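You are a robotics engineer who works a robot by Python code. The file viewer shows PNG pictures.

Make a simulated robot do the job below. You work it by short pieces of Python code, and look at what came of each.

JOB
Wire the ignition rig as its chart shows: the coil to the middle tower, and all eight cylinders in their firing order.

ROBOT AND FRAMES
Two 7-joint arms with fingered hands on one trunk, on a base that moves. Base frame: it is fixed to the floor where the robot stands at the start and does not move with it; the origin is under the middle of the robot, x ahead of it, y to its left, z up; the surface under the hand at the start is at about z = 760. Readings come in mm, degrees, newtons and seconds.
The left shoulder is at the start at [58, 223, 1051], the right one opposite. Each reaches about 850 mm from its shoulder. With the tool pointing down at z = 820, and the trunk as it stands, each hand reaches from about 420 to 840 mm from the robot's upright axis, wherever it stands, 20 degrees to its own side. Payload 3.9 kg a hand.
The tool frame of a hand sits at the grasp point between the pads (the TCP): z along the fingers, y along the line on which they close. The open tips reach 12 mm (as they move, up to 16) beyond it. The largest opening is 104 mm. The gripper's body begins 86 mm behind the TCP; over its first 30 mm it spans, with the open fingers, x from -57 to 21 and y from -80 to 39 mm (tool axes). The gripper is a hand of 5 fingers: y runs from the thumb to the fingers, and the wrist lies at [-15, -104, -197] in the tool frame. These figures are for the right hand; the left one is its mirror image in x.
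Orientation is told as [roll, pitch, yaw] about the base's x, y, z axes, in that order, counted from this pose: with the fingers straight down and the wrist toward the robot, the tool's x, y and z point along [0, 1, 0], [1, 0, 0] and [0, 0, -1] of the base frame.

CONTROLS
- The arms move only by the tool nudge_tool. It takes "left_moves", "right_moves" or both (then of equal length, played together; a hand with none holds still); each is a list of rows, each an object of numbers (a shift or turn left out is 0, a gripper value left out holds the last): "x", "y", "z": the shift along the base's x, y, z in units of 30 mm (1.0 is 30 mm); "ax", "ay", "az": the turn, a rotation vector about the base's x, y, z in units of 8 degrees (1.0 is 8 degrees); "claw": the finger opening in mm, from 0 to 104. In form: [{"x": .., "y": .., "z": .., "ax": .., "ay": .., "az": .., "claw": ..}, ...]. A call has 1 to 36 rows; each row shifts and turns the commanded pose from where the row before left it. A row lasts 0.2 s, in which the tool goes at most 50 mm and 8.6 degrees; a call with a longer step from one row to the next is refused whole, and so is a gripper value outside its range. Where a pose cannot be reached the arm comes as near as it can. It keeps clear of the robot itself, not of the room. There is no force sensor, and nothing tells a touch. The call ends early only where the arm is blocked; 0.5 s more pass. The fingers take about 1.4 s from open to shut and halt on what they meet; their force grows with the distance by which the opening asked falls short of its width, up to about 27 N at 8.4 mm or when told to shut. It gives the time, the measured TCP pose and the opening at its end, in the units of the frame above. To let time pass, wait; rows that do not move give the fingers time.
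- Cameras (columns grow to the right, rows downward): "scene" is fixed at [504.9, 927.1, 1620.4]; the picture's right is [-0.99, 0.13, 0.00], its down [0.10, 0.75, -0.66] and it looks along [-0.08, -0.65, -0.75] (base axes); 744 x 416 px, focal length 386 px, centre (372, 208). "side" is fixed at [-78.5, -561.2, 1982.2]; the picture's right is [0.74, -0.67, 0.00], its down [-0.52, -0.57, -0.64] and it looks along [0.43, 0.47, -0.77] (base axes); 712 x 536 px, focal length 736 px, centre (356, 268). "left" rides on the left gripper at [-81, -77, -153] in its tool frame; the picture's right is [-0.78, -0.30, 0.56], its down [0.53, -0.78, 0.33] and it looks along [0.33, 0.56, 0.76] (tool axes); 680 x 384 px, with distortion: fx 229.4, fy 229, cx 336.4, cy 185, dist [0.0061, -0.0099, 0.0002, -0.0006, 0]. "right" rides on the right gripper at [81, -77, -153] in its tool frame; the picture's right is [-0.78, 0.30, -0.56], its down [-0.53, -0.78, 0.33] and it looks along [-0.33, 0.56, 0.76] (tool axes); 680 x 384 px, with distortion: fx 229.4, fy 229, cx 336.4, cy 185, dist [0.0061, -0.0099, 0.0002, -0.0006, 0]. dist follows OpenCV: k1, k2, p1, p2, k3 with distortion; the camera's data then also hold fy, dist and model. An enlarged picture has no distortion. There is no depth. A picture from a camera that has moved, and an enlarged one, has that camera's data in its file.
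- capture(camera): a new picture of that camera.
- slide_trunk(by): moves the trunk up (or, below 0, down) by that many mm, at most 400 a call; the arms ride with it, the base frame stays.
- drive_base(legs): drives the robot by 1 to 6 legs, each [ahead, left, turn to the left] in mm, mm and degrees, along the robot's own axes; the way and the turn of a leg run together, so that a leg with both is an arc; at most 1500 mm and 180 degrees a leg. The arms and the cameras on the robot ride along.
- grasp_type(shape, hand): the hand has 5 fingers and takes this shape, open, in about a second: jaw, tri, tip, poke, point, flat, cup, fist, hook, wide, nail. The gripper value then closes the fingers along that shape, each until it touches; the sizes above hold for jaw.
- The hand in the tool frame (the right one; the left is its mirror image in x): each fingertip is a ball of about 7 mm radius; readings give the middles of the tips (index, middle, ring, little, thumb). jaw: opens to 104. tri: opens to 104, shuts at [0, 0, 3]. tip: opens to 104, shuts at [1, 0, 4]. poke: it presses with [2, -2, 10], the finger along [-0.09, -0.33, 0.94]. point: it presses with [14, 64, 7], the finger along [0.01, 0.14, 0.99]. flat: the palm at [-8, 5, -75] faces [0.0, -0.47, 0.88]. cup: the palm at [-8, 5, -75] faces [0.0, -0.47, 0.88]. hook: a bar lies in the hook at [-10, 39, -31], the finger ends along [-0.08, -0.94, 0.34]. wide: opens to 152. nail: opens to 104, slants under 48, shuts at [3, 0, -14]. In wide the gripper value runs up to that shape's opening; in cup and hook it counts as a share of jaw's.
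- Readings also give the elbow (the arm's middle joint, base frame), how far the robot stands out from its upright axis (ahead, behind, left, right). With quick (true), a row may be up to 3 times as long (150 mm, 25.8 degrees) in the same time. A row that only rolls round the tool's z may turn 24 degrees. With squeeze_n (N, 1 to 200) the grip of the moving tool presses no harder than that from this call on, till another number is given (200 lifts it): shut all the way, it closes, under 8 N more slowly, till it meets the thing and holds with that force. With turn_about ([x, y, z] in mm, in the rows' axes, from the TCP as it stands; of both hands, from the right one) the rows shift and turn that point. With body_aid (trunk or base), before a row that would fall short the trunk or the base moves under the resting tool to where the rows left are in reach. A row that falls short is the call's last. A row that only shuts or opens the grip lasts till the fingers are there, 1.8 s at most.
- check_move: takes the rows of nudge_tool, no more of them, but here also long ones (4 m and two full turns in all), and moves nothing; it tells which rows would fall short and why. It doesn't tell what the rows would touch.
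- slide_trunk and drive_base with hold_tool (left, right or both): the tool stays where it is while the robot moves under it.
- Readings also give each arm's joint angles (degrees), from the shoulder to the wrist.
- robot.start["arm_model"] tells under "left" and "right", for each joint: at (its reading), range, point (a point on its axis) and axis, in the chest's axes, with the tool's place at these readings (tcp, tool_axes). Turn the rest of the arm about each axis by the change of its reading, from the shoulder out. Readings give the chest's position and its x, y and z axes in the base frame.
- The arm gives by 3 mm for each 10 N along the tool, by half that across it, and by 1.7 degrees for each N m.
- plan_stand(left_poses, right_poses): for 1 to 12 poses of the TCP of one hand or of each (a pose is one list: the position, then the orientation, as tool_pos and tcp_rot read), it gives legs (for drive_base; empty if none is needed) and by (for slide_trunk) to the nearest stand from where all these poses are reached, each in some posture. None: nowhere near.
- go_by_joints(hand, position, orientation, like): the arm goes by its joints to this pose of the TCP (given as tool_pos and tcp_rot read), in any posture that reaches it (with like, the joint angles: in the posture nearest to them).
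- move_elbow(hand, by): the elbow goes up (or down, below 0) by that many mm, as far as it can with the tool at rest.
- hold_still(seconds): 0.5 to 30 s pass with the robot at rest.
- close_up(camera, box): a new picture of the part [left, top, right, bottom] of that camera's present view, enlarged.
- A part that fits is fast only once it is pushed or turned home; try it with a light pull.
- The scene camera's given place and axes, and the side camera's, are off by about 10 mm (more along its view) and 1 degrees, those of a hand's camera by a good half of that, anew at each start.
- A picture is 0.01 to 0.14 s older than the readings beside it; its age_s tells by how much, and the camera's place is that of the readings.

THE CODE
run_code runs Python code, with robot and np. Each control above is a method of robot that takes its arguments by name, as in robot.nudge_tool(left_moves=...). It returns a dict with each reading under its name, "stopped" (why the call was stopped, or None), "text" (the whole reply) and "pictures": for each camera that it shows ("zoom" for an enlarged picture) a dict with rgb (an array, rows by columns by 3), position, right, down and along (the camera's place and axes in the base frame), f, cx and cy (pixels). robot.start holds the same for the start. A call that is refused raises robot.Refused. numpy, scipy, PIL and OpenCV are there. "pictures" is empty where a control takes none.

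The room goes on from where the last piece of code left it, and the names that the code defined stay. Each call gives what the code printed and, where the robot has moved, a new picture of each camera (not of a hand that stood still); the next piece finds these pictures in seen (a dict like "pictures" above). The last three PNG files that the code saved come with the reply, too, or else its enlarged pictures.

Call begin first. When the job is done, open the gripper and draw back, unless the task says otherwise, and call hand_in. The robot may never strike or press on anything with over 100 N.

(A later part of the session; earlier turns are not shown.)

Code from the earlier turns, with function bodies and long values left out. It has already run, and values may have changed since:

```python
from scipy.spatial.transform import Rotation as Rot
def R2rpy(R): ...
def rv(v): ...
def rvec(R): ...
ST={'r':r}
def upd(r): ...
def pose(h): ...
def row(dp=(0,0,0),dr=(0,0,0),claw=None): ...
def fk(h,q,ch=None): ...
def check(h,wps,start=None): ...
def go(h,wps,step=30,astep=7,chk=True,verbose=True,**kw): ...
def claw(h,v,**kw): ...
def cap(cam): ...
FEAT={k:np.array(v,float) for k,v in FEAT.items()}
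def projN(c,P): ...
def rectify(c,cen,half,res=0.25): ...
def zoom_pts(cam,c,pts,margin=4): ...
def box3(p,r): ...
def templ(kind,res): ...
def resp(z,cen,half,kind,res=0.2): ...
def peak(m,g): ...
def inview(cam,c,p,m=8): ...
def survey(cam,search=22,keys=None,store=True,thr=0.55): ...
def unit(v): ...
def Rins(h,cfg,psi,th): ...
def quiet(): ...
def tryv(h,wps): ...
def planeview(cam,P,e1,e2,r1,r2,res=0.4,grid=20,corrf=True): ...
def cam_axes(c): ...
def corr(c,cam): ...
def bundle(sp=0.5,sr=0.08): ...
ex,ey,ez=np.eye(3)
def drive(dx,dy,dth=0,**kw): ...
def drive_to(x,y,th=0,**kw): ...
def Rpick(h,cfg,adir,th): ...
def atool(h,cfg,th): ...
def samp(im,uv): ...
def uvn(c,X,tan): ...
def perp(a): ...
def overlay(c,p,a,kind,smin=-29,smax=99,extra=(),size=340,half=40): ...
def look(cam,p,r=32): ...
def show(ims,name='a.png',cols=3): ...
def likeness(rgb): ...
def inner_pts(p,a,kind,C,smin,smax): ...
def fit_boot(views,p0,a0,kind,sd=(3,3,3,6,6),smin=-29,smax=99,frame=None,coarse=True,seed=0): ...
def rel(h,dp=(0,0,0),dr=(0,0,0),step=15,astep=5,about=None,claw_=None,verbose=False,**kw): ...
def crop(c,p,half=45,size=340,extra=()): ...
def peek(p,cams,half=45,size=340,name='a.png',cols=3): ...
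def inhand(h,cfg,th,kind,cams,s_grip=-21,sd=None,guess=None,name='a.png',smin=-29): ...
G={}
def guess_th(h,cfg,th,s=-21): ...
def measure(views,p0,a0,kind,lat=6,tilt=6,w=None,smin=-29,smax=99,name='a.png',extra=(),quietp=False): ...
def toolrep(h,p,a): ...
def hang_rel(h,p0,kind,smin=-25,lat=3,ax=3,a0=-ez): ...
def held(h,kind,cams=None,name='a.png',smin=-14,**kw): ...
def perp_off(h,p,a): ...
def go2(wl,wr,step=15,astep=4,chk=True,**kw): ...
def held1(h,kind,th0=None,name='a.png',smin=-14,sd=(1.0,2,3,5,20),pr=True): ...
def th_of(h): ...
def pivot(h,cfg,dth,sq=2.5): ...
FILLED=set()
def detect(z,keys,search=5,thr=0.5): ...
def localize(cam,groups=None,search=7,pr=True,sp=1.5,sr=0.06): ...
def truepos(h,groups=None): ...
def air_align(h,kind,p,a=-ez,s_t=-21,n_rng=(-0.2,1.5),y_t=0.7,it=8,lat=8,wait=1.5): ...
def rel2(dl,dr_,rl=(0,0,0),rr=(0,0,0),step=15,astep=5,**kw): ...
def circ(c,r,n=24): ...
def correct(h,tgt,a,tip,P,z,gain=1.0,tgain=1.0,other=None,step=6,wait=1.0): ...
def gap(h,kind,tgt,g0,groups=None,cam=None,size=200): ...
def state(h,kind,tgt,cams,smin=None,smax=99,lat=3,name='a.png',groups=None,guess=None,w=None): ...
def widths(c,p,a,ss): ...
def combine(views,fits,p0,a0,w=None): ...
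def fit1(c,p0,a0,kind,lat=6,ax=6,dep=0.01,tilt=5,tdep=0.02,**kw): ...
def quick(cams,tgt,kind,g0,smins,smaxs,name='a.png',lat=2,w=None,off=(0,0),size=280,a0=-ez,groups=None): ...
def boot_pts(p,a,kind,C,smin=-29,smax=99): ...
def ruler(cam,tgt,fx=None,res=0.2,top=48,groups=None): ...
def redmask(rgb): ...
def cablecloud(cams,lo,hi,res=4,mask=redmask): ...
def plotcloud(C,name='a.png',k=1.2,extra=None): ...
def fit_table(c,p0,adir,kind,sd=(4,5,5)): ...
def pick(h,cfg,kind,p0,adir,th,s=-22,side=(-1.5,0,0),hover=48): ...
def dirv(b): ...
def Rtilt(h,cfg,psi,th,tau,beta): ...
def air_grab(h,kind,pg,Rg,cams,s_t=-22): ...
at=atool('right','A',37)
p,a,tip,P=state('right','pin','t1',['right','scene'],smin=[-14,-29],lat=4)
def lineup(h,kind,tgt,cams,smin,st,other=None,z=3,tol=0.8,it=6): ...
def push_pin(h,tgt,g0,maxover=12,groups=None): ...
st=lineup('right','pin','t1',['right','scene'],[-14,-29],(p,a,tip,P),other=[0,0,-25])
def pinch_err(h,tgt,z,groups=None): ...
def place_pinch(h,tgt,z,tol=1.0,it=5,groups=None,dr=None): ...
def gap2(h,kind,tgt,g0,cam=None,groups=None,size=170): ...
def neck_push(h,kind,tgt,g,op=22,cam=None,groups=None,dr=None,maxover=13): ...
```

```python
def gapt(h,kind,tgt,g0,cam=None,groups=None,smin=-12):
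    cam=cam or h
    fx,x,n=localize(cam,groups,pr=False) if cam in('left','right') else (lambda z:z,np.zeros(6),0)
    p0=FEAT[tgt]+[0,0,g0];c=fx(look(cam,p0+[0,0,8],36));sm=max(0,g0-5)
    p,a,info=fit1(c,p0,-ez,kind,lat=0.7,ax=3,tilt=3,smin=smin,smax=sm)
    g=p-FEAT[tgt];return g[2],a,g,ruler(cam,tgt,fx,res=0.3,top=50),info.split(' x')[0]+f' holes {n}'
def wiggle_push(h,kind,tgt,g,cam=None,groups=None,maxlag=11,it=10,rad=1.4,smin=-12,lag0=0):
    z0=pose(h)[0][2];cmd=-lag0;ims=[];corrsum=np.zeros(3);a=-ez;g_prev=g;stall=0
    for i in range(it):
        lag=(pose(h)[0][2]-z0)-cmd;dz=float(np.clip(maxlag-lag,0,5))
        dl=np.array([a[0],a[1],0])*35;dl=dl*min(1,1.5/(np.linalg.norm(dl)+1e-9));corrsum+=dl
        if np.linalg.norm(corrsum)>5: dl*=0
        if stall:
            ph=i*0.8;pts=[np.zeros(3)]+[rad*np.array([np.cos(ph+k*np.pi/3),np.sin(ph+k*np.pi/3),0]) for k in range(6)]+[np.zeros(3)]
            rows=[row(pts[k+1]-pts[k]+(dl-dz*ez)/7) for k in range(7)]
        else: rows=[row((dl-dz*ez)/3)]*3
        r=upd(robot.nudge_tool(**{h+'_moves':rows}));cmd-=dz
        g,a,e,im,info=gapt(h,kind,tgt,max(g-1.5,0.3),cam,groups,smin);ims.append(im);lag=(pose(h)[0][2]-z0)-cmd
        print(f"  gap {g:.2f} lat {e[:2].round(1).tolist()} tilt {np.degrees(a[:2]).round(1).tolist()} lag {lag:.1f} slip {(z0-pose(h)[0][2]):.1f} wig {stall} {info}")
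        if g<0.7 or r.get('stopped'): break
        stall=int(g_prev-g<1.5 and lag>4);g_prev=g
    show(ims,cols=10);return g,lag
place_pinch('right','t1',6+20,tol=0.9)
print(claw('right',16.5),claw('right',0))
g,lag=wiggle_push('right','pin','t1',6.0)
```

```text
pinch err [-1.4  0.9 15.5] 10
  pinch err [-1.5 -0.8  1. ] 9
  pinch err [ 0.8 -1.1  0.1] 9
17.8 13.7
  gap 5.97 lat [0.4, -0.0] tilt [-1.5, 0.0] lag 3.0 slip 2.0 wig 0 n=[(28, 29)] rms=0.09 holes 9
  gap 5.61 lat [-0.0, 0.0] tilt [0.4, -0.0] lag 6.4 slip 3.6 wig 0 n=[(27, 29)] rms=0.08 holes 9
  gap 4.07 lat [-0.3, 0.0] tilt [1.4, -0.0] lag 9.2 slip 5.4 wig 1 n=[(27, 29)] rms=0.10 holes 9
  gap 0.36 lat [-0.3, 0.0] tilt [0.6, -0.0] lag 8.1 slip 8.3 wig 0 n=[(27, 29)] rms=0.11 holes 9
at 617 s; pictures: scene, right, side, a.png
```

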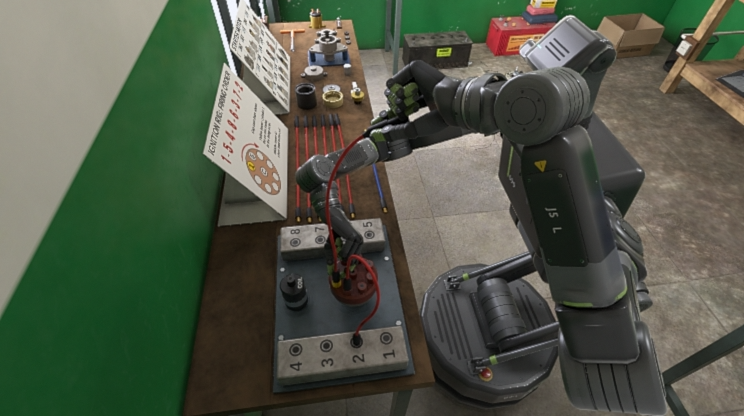

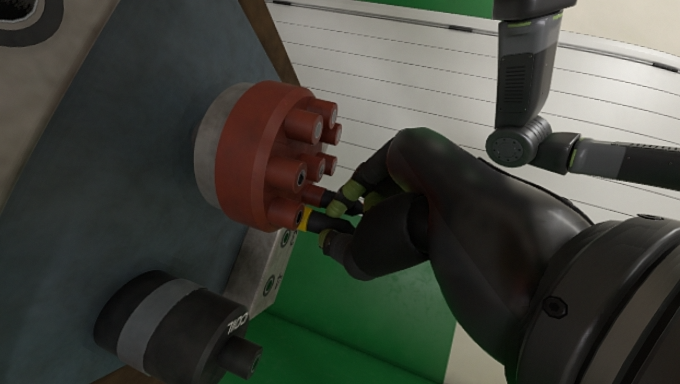

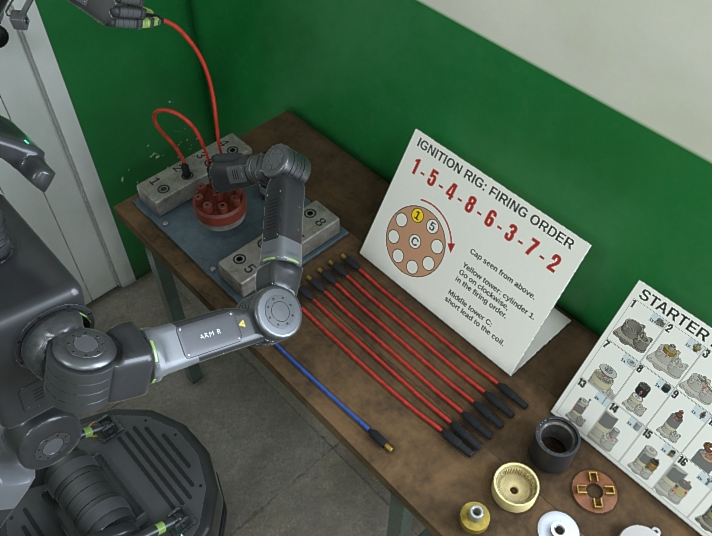

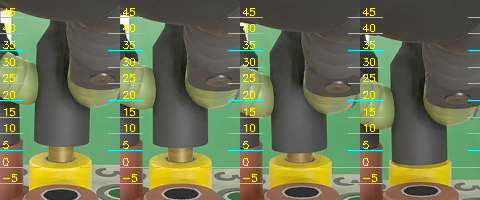

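```python
def finish(h,kind,tgt,lag,op=22,back=50,up=12,cam=None,groups=None,pull=4):
    ims=[];rel(h,[0,0,-1.5]);g,a,e,im,info=gapt(h,kind,tgt,0.3,cam,groups);ims.append(im);print(f'  pressed gap {g:.2f}',pose(h)[0])
    rel(h,[0,0,lag+1.5+pull],step=3);g,a,e,im,info=gapt(h,kind,tgt,0.3,cam,groups);ims.append(im);print(f'  pulled gap {g:.2f}',pose(h)[0],info)
    if g>1.5: show(ims);raise RuntimeError('came out')
    rel(h,[0,0,-pull],step=2);claw(h,op)
    P,R=pose(h);hd=unit([R[0,2],R[1,2],0]);rel(h,-14*hd+[0,0,3],step=7);FILLED.add(tgt)
    g,a,e,im,info=gapt(h,kind,tgt,0.3,cam,groups);ims.append(im);print(f'  free gap {g:.2f} tilt {np.degrees(a[:2]).round(1)}',info)
    rel(h,-(back-14)*hd+[0,0,up],step=10);show(ims,cols=6)
finish('right','pin','t1',lag)
```

```text
pressed gap -0.48 [507.5 471.5 889.3]
  pulled gap -0.48 [509.4 470.5 890.8] n=[(28, 29)] rms=0.10 holes 9
  free gap -0.47 tilt [ 0. -0.] n=[(25, 29)] rms=0.08 holes 9
at 625 s; pictures: scene, right, side, a.png
```

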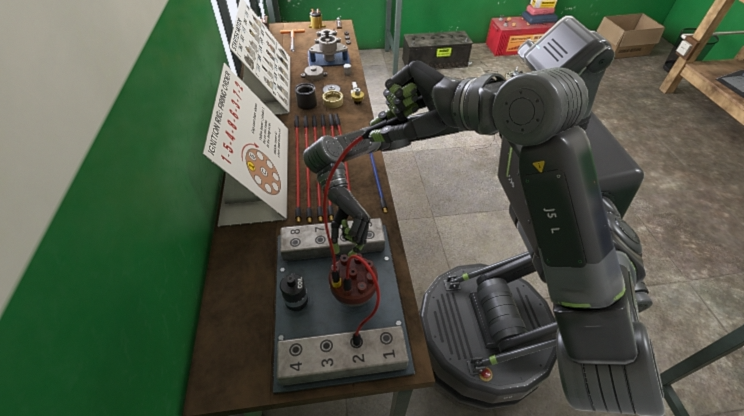

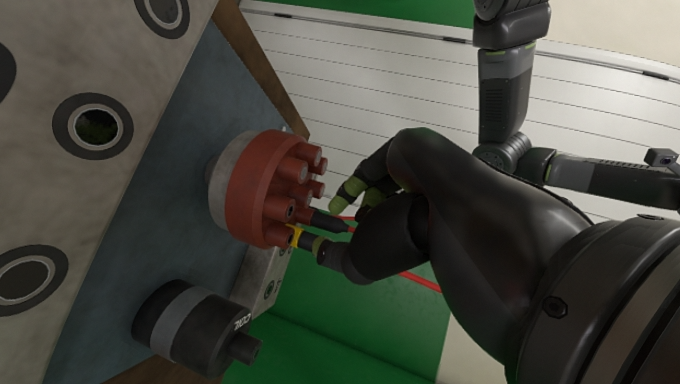

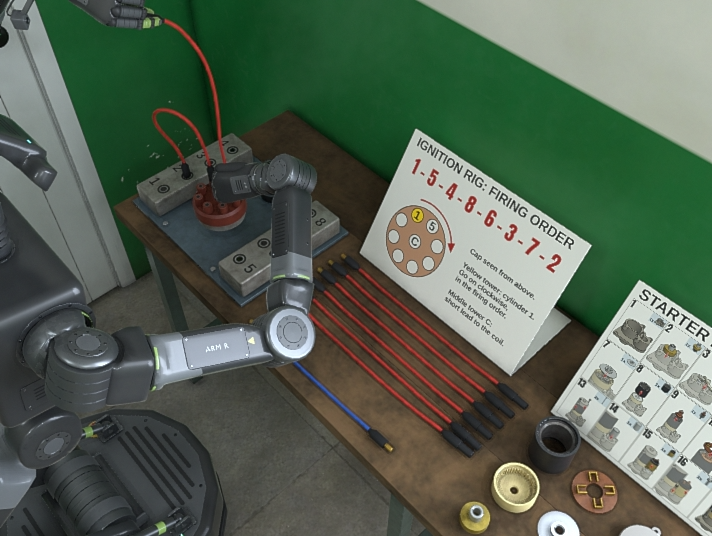

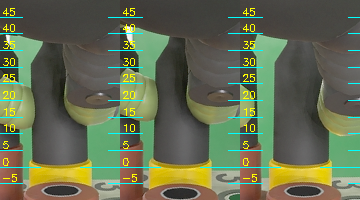

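```python
go('right',[([470,330,980],None)],step=20)
P,R=pose('left');print(P,R2rpy(R))
def rollz(R,d): return rv(R[:,2]*d)@R
for sg in(1,-1):
    wp=[([440,490,1255],rollz(R,sg*60)),([440,490,1255],rollz(R,sg*120)),([450,485,1260],rollz(R,sg*180)),([490,480,1280],Rins('left','B',-25,0)),([508,477,1303],Rins('left','B',-30,-45))]
    ok,t=check('left',wp);print(sg,ok,'' if ok else t[:400])
print(ST['r']['text'].split('\n')[7:9])
```

```text
right at [471.7 329.4 977.9] [-54.4   2.4 154.9] err [ 1.7 -0.6 -2.1] [ 0.1 -0.  -0.1] q [78.6, 28.6, -44.0, 87.6, 117.3, -85.8, -117.6] elb [294.1, -16.1, 957.0]
[ 429.1  494.4 1287.8] [ 59.6   0.  -99.5]
1 False left hand would fall short: row 4, 5 (row 4: joint 6, 7 at its end (1 is at the shoulder); short by 7.0 mm and 34.0 degrees; another posture of the arm reaches the last pose; with body_aid the robot looks for a place from which the rows are in reach)
left fingertips at the last pose, as now bent (base frame): [[516.0, 487.0, 1307.0], [476.0, 493.0, 1256.0], [481.0, 487.0, 1239.0], [485.0, 484.0, 1
-1 True 
['left_elbow: [207.2, 812.3, 1179.0]', 'right_tool_pos: [471.7, 329.4, 977.9]']
at 627 s; pictures: scene, right, side
```

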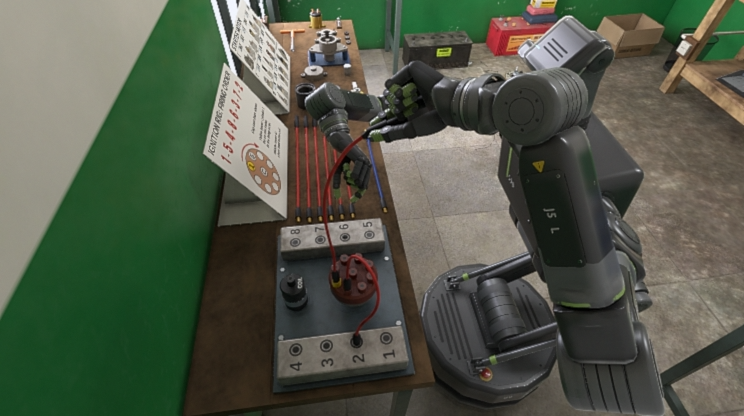

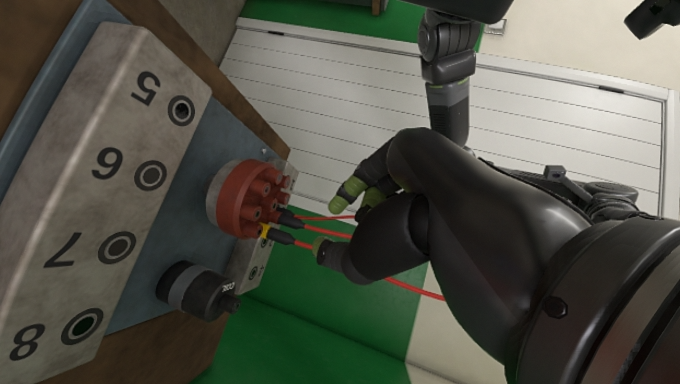

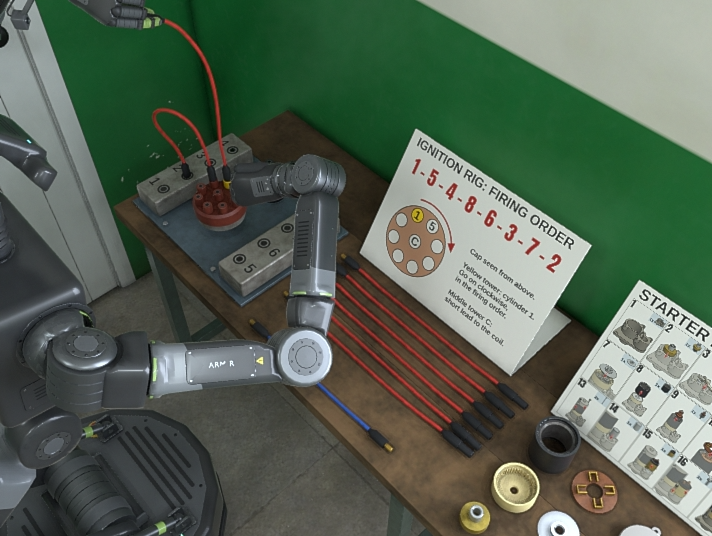

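```python
wp=[([440,490,1260],rollz(R,-60)),([440,490,1260],rollz(R,-120)),([450,485,1262],rollz(R,-180)),([480,480,1265],Rins('left','B',-25,5))]
go('left',wp,step=12,astep=7)
peek(pose('left')[0],['left','scene','side'],70,300)
```

```text
left at [ 480.1  479.1 1264.1] [-84.8  -0.6  65.1] err [ 0.1 -0.9 -0.9] [ 0.6 -0.1  0.1] q [142.7, 39.1, -90.1, 122.4, 45.9, -97.8, 172.5] elb [215.1, 762.7, 1230.7]
at 634 s; pictures: scene, left, side, a.png
```

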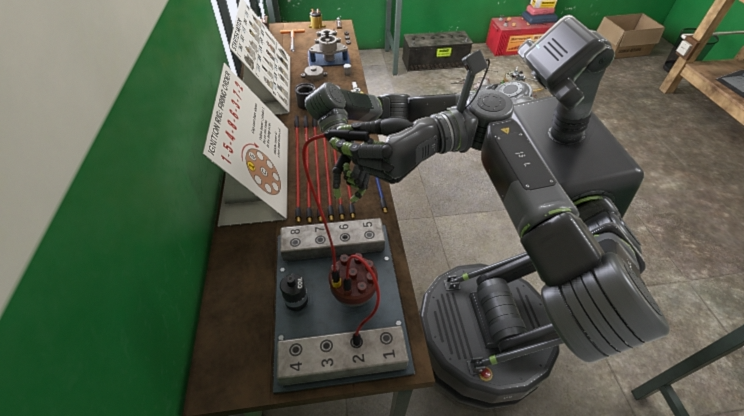

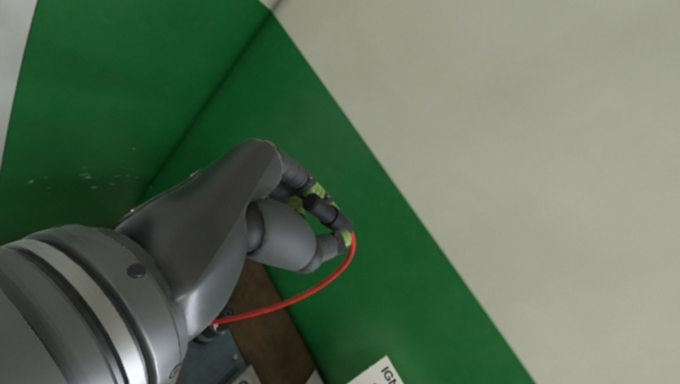

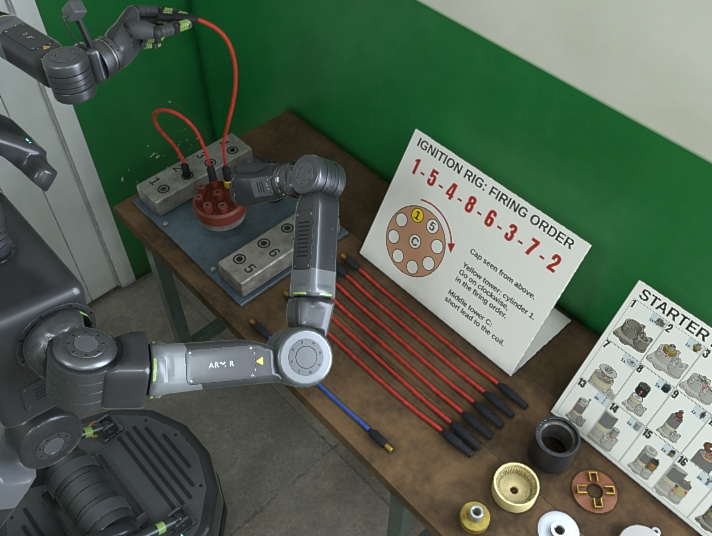

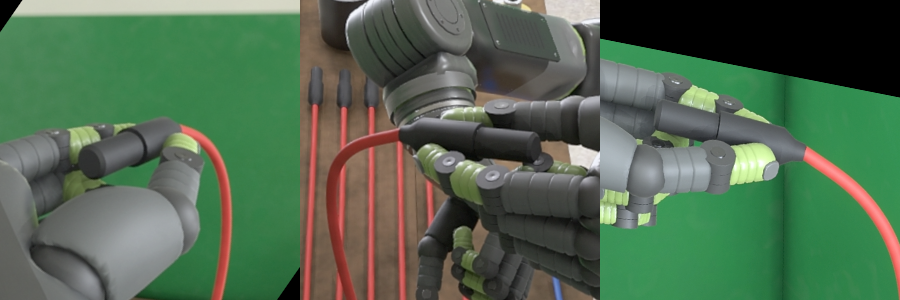

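```python
print(claw('left',0,squeeze_n=3))
go('left',[([495,478,1290],Rins('left','B',-30,0)),([506,477,1298],Rins('left','B',-32,-45))],step=6,astep=5)
upd(robot.hold_still(seconds=1.5))
print(claw('left',0,squeeze_n=200),ST['r']['left_fingertips'])
peek(pose('left')[0],['left','scene','side'],70,300)
```

```text
10.5
left at [ 506.2  476.  1299. ] [-134.9    0.1   57.9] err [ 0.2 -1.   1. ] [-0.   0.1 -0.1] q [80.4, 23.7, -46.8, 119.0, -34.9, -78.1, 171.9] elb [312.8, 693.1, 960.1]
8.3 [[-0.6, 11.2, 3.4], [8.4, -2.4, -58.5], [25.4, -4.4, -65.0], [36.7, -4.5, -70.5], [-0.6, -11.4, 3.1]]
side not in view
at 642 s; pictures: scene, left, side, a.png
```

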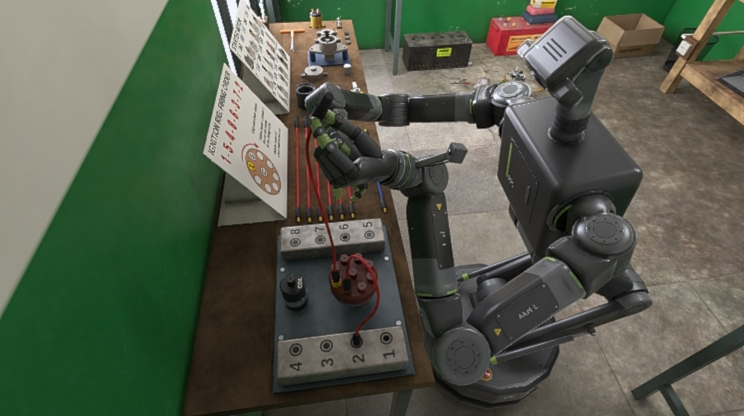

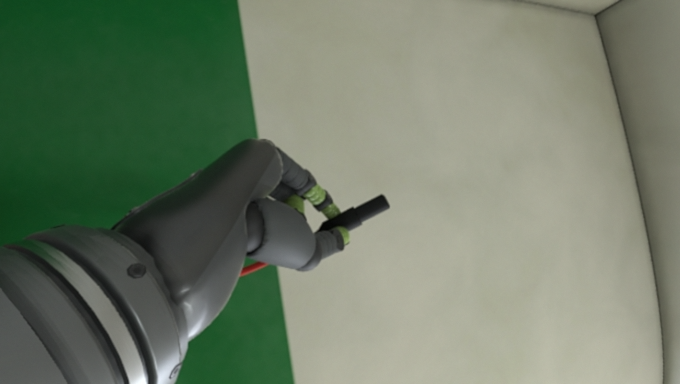

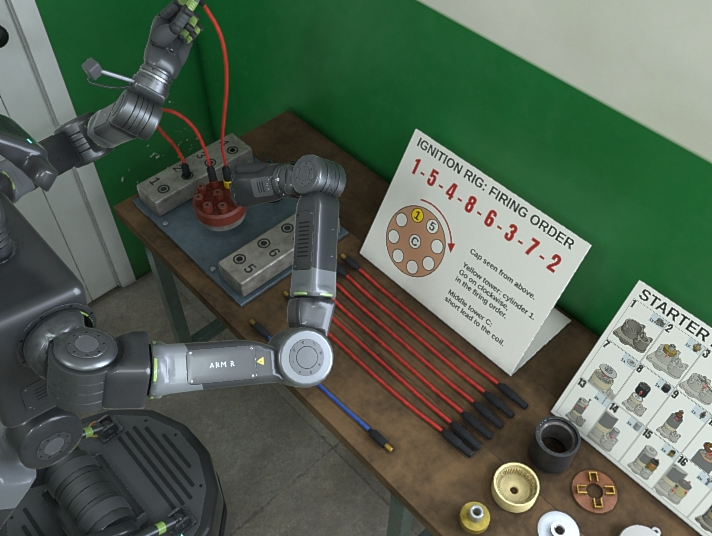

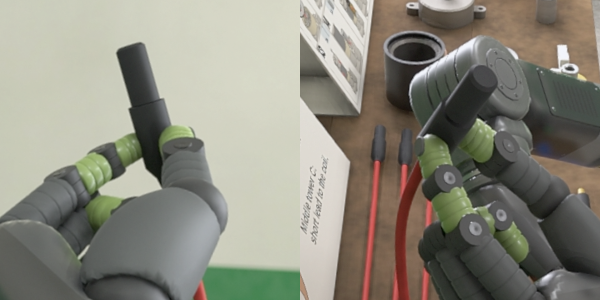

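```python
held1('left','plug',15,sd=(1,2,3,3,15))
print(claw('left',0,squeeze_n=3));rel('left',[3,0,6],step=2);upd(robot.hold_still(seconds=1.5));print(claw('left',0,squeeze_n=200))
held1('left','plug',sd=(1,2,3,3,12))
```

```text
t 641.7 op 8.3 n=[(83, 83)] rms=0.10 left in tool: shoulder [-19.1   0.3  13. ] th 10.7 ay 1.1 grip s -20.6 axis pt [ 1.1 -0.1  9.2]
9.4
7.6
  t 645.9 op 7.6 n=[(80, 81)] rms=0.12 left in tool: shoulder [-15.6   1.6  16.6] th 24.8 ay 1.6 grip s -19.7 axis pt [2.3 1.  8.4]
at 646 s; pictures: scene, left, side, a.png
```

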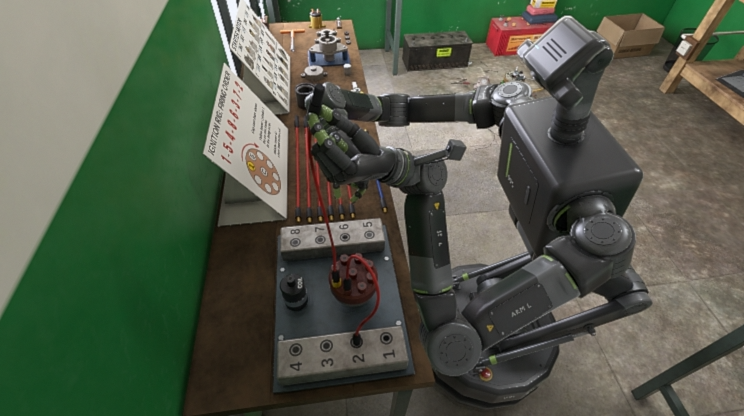

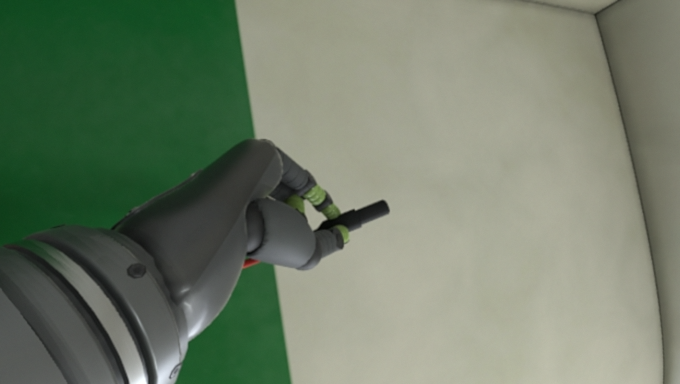

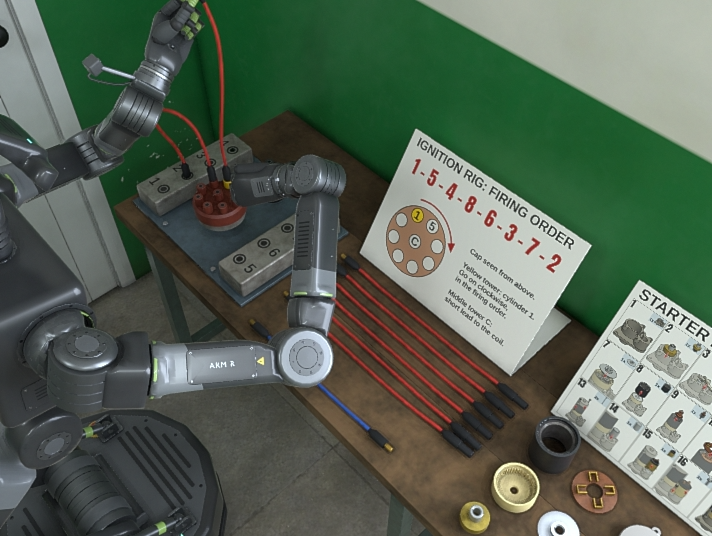

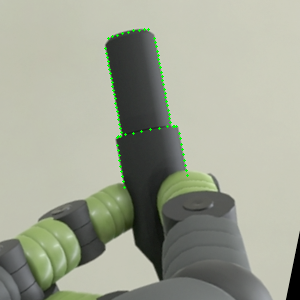

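```python
P,R=pose('left');pt,at=G['left'];ps=P+R@pt;aw=R@at;gs=ps+17*aw;print(ps,aw,gs)
for psi,thh in [(60,20),(45,20),(30,20),(45,5)]:
    Rg=Rins('right','A',psi,thh);hd=dirv(psi)
    ok,t=check('right',[([450,280,1150],Rins('right','A',psi,30)),(gs-70*hd,Rg),(gs-4*Rg[:,2],Rg)]);print(psi,thh,ok,'' if ok else t[:330])
```

```text
[ 510.4  478.1 1326.9] [-0.3  0.2  0.9] [ 505.7  481.7 1342.8]
60 20 True 
45 20 True 
30 20 True 
45 5 True
at 646 s; pictures: scene, side
```

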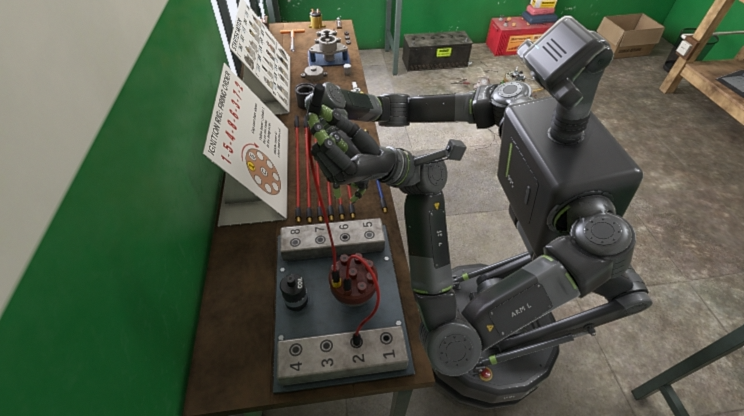

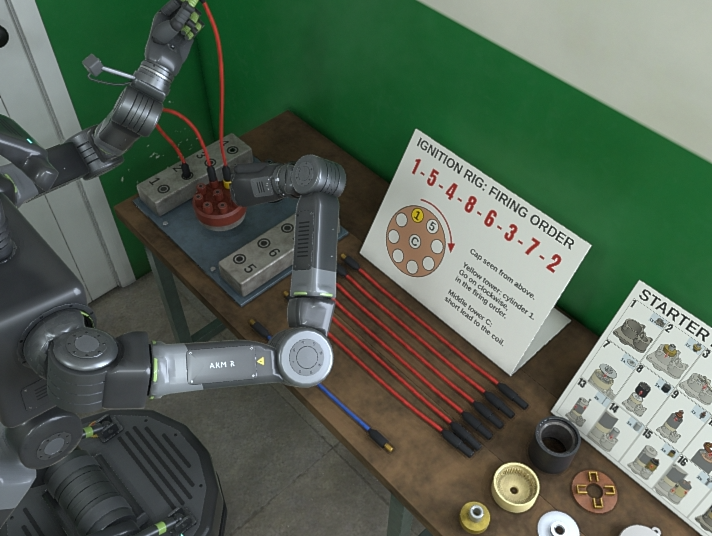

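```python
def align_rot(u,v):
    c=np.cross(u,v);s=np.linalg.norm(c);return np.eye(3) if s<1e-9 else Rot.from_rotvec(c/s*np.arctan2(s,u@v)).as_matrix()
Rg=align_rot(ez,aw)@Rins('right','A',55,20);ap=unit(Rg[:,2]-(Rg[:,2]@aw)*aw)
go('right',[([450,280,1150],Rins('right','A',55,30)),(gs-45*ap+[0,0,5],Rg)],step=35,astep=8);claw('right',27)
P,R=pose('left');vs=[look(c,P+R@(pt+8*at),40) for c in['left','right']]
p,a,fits=measure(vs,P+R@pt,R@at,'plug',lat=4,smin=-10);toolrep('left',p,a)
```

```text
right at [ 478.5  449.9 1349.7] [-69.   20.1 145.3] err [-1.3  5.   1.2] [0.  0.2 0.1] q [130.0, 0.1, -41.6, 41.4, 109.5, -88.9, -117.2] elb [292.8, 139.0, 1226.9]
boot [ 509.   478.7 1326.8] axis% [-25.2  20.3  94.6] miss [(0.0, 0.3), (-0.0, -0.2)] ang [0.0, -0.0] ['n=[(77, 77)] rms=0.13', 'n=[(68, 79)] rms=0.09']
left in tool: shoulder [-17.    0.2  16. ] th 26.2 ay 2.0 grip s -20.8 axis pt [ 1.6 -0.5  6.8]
at 651 s; pictures: scene, right, side, a.png
```

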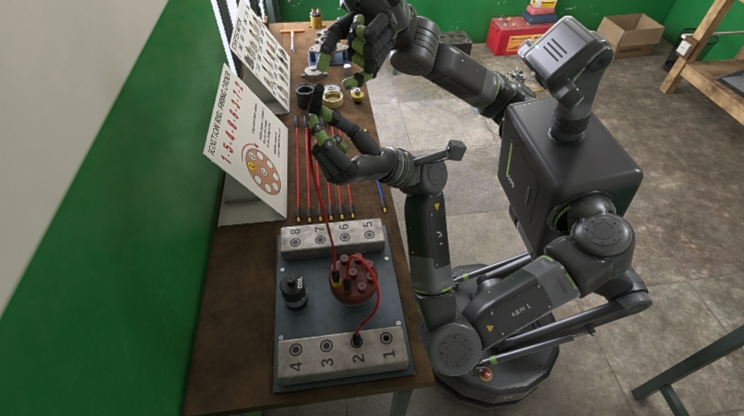

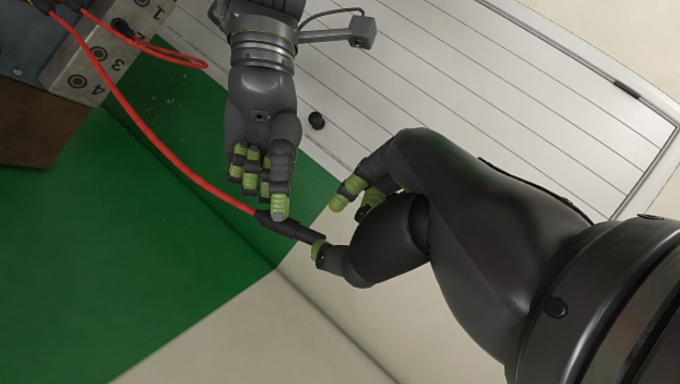

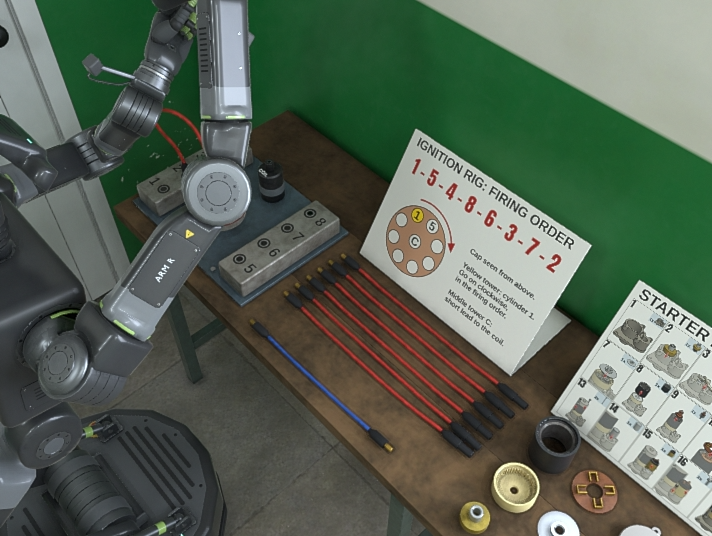

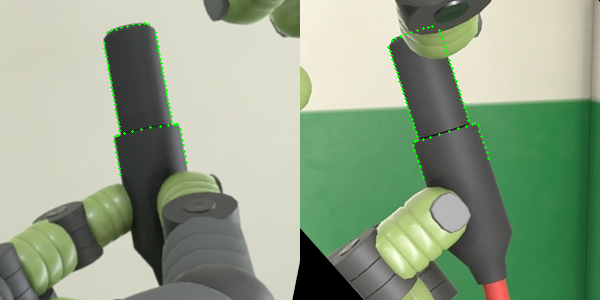

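```python
def two_view(kind,p,a,smin=-10,smax=99,lat=3,name='a.png',cams=('left','right')):
    vs=[look(c,p+4*a,40) for c in cams];p,a,fits=measure(vs,p,a,kind,lat=lat,smin=smin,smax=smax,name=name,quietp=False);return p,a
def centre_on(h,kind,p,a,s_t,n_rng=(-0.6,1.2),it=6,**kw):
    for i in range(it):
        n,y,s,nw=perp_off(h,p,a);R=pose(h)[1];print('  centre',h,np.round([n,y,s],1))
        if n_rng[0]<n<n_rng[1] and abs(y-0.3)<1.5 and abs(s-s_t)<2.5: return p,a
        d=(n-np.mean(n_rng))*nw+(y-0.3)*R[:,1]+(s_t-s)*a
        rel(h,d*(1 if np.linalg.norm(d)>4 else 0.75),step=8);upd(robot.hold_still(seconds=0.7));p,a=two_view(kind,p,a,**kw)
    raise RuntimeError('not centred')
p,a=centre_on('right','plug',p,a,16,smin=-12)
print(claw('right',17),claw('right',13.5),claw('right',0))
print(claw('left',24))
p,a=two_view('plug',p,a,smin=-24,smax=8)
```

```text
centre right [38.6 -1.2 22.4]
boot [ 509.5  478.8 1326.7] axis% [-25.1  19.5  94.8] miss [(0.0, 0.3), (-0.0, -0.2)] ang [-0.0, -0.0] ['n=[(56, 79)] rms=0.13', 'n=[(81, 81)] rms=0.11']
  centre right [ 1.4  2.4 17.2]
boot [ 510.1  478.8 1327.2] axis% [-25.   19.8  94.8] miss [(-0.0, 0.1), (-0.0, -0.1)] ang [0.0, 0.0] ['n=[(54, 79)] rms=0.13', 'n=[(81, 81)] rms=0.12']
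  centre right [ 0.4 -1.4 13.4]
boot [ 509.2  479.  1327. ] axis% [-24.8  19.7  94.9] miss [(-0.0, 0.1), (-0.0, -0.1)] ang [-0.0, -0.0] ['n=[(56, 79)] rms=0.14', 'n=[(81, 81)] rms=0.11']
  centre right [ 1.4  0.8 16.5]
boot [ 510.1  479.  1327.4] axis% [-24.5  20.3  94.8] miss [(-0.0, 0.0), (-0.0, -0.0)] ang [0.0, -0.0] ['n=[(59, 79)] rms=0.12', 'n=[(81, 81)] rms=0.12']
  centre right [ 0.2  0.7 14.7]
16.5 15.1 10.7
22.8
boot [ 513.   479.7 1326.4] axis% [-23.2  24.7  94.1] miss [(0.0, -0.1), (0.0, 0.1)] ang [0.0, 0.0] ['n=[(56, 56)] rms=0.08', 'n=[(52, 56)] rms=0.07']
at 663 s; pictures: scene, right, left, side, a.png
```

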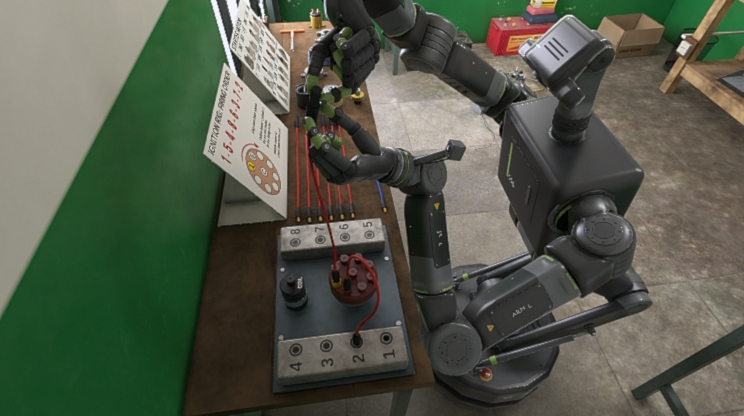

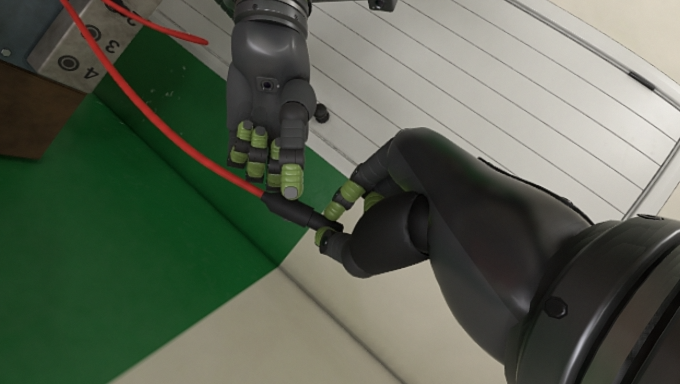

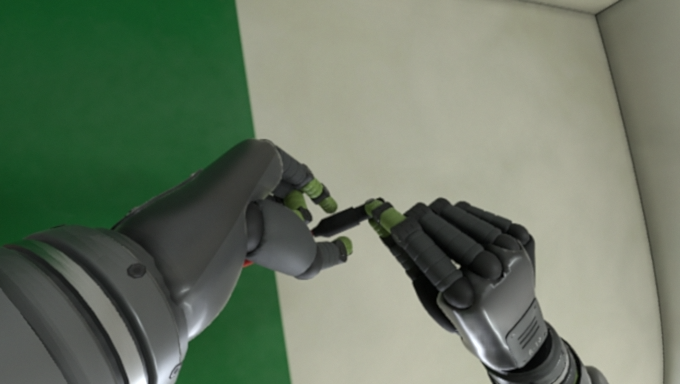

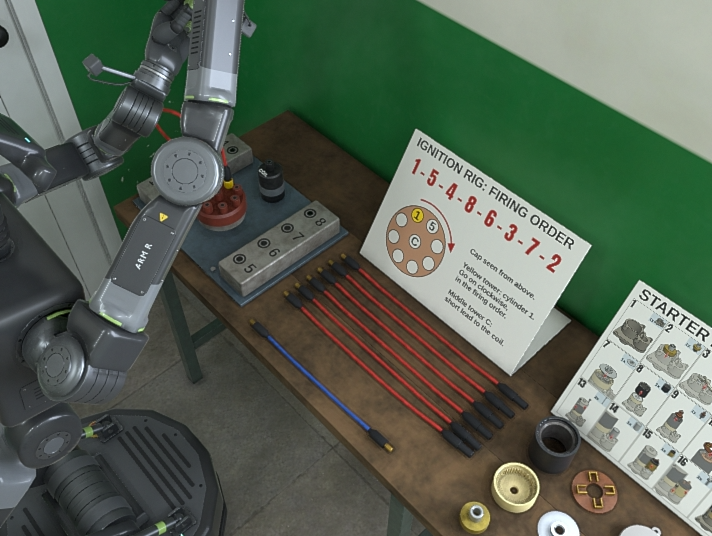

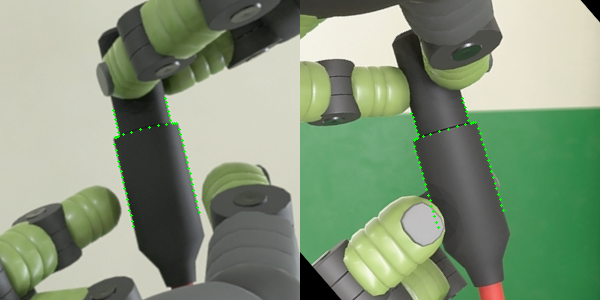

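```python
P,R=pose('left');at_=atool('left','A',31);Rn=align_rot(R@at_,a)@R
print(rvec(Rn@R.T),check('left',[(P,Rn)])[0])
if check('left',[(P,Rn)])[0]: rel('left',[0,0,0],rvec(Rn@R.T),about=R[:,2]*3.5);upd(robot.hold_still(seconds=0.5))
p,a=two_view('plug',p,a,smin=-24,smax=8)
p,a=centre_on('left','plug',p,a,-22,n_rng=(-0.9,0.7),smin=-24,smax=8)
print(claw('left',17),claw('left',0))
print(claw('right',26));P,R=pose('right');rel('right',-45*unit(R[:,2]-(R[:,2]@a)*a)+[0,0,10],step=12)
p,a=two_view('plug',p,a,smin=-10);toolrep('left',p,a);print(ST['r']['left_opening'],ST['r']['left_fingertips'])
```

```text
[-6.7 -2.1 -1.1] True
boot [ 513.1  481.2 1326.7] axis% [-17.9  22.5  95.8] miss [(-0.0, 0.4), (-0.0, -0.3)] ang [0.0, 0.0] ['n=[(53, 54)] rms=0.09', 'n=[(50, 56)] rms=0.05']
  centre left [  3.3   3.3 -20.5]
boot [ 513.2  481.  1326.4] axis% [-18.1  22.5  95.7] miss [(0.0, -0.1), (0.0, 0.1)] ang [0.0, 0.0] ['n=[(53, 54)] rms=0.08', 'n=[(51, 56)] rms=0.06']
  centre left [  0.5   0.3 -21.9]
16.8 16.8
27.1
boot [ 513.8  479.1 1327.1] axis% [-16.7  22.2  96.1] miss [(-0.0, -0.6), (0.0, 0.5)] ang [-0.0, -0.0] ['n=[(72, 77)] rms=0.12', 'n=[(74, 79)] rms=0.06']
left in tool: shoulder [-17.2  -0.6  17.7] th 35.2 ay 0.8 grip s -22.2 axis pt [ 1.  -0.9  4.9]
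15.8 [[-0.4, 12.8, 4.0], [7.8, -2.7, -57.3], [24.9, -3.9, -65.1], [37.3, -5.3, -71.2], [-0.2, -14.1, 2.3]]
at 672 s; pictures: scene, right, left, side, a.png
```

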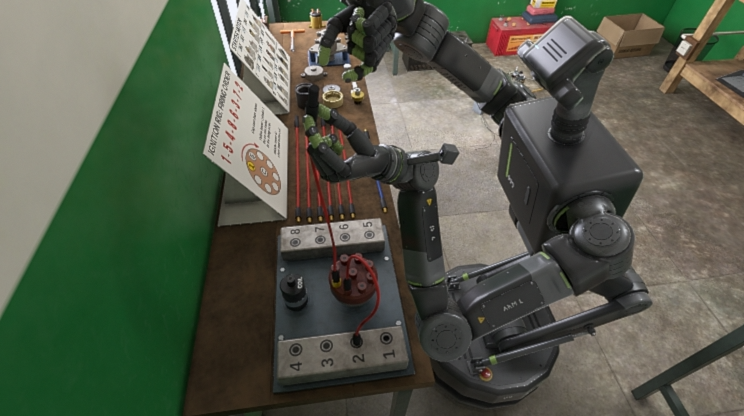

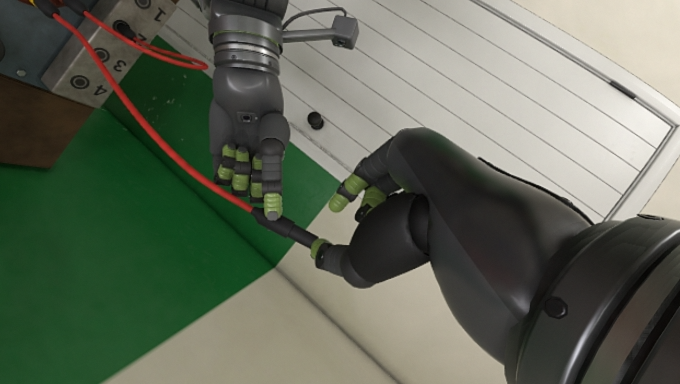

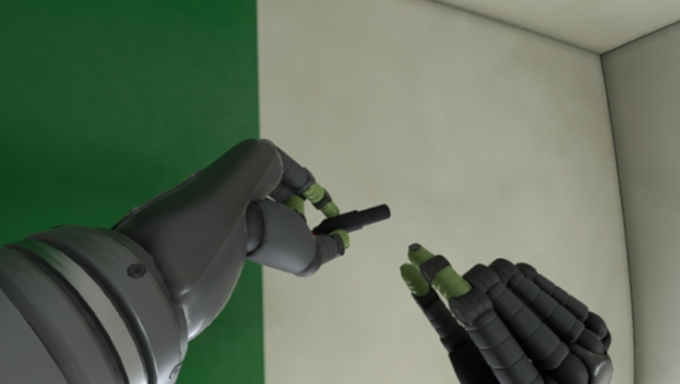

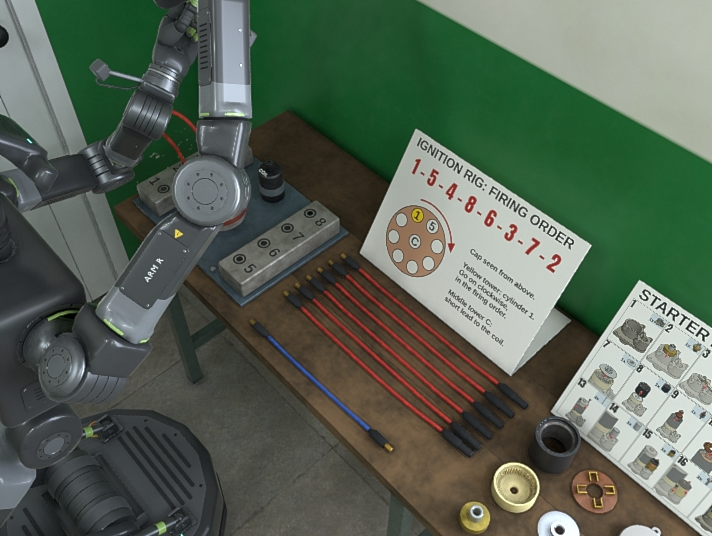

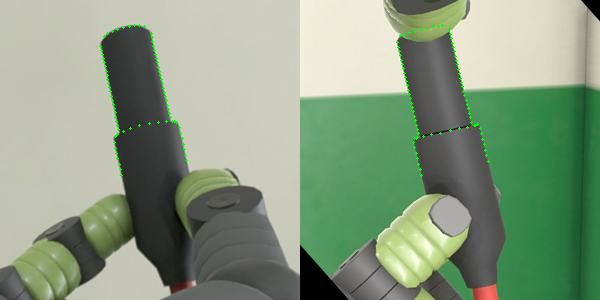

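```python
go('right',[([440,320,1250],Rins('right','A',40,35)),([400,330,1000],Rins('right','A',20,38))],step=35,astep=8)
P,R=pose('left');Rf=Rins('left','A',-45,35);print(rvec(Rf@R.T),np.linalg.norm(rvec(Rf@R.T)))
ax=dirv(-40)
def mid(f):
    # pronate about the heading while blending away what is left
    Rend=rv(ax*180)@R;rest=rvec(Rf@Rend.T);return rv(rest*f)@rv(ax*180*f)@R
for sg in (1,-1): print(sg,(rv(ax*90*sg)@R@G['left'][1]),(rv(ax*90*sg)@R)[:,1])
wp=[([495,470,1280],mid(0.25)),([460,470,1225],mid(0.5)),([410,520,1160],mid(0.75)),([378,600,1040],mid(1.0)),([385,610,925],Rf),([412,603,885],Rf)]
print(check('left',wp))
```

```text
right at [399.6 329.9 998.7] [-52.4   0.1 110.1] err [-0.4 -0.1 -1.3] [ 0.  -0.4  0.1] q [112.0, 50.4, -85.1, 131.6, 79.4, -38.9, -35.4] elb [233.8, -111.2, 1098.9]
[-136.4  110.2  -24.3] 177.00230634088908
1 [-0.8 -0.6  0.1] [-0.   0.1  1. ]
-1 [ 0.4  0.9 -0.1] [-0.1  0.  -1. ]
(True, 'every row is in reach\nleft fingertips at the last pose, as now bent (base frame): [[405.0, 594.0, 882.0], [384.0, 637.0, 925.0], [388.0, 635.0, 943.0], [391.0, 635.0, 956.0], [423.0, 614.0, 883.0]]')
at 676 s; pictures: scene, right, side
```

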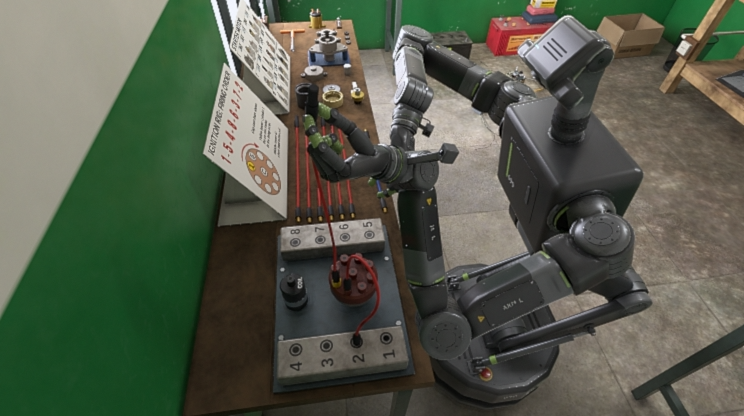

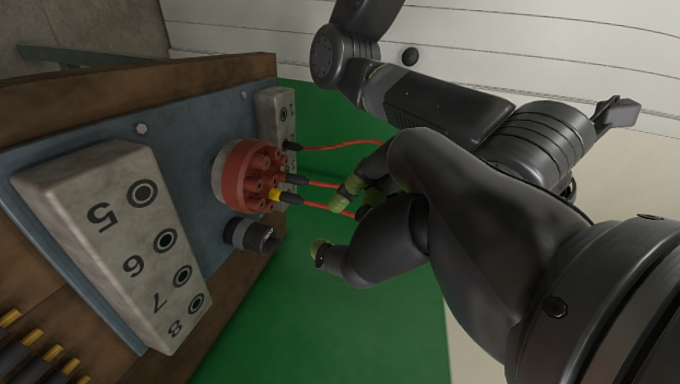

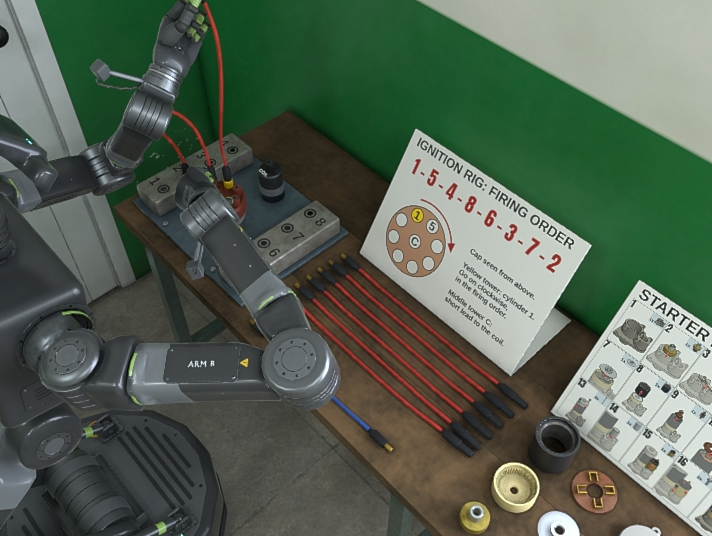

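```python
go('left',[([495,470,1275],mid(0.25)),([460,470,1215],mid(0.5))],step=12,astep=6)
go('left',[([410,520,1135],mid(0.75)),([378,600,1030],mid(1.0)),([385,610,925],Rf)],step=12,astep=6)
held1('left','plug',sd=(1,2,3,3,15))
```

```text
left at [ 460.9  470.8 1214.9] [141.6 -75.3 128.3] err [ 0.9  0.8 -0.1] [ 0.   0.  -0.1] q [60.8, 14.5, -3.4, 88.4, -33.6, 58.8, 115.8] elb [276.6, 653.2, 866.3]
left at [384.7 612.4 921.8] [  54.8   -0.5 -135. ] err [-0.3  2.4 -3.2] [-0.2  0.5 -0. ] q [31.3, 48.9, 9.9, 109.5, -62.7, 98.3, 65.7] elb [117.6, 822.1, 857.8]
  t 687.5 op 15.0 n=[(80, 81)] rms=0.11 left in tool: shoulder [-16.4   0.4  20.5] th 31.5 ay -1.0 grip s -22.9 axis pt [3.1 0.8 8.5]
at 688 s; pictures: scene, left, side, a.png
```

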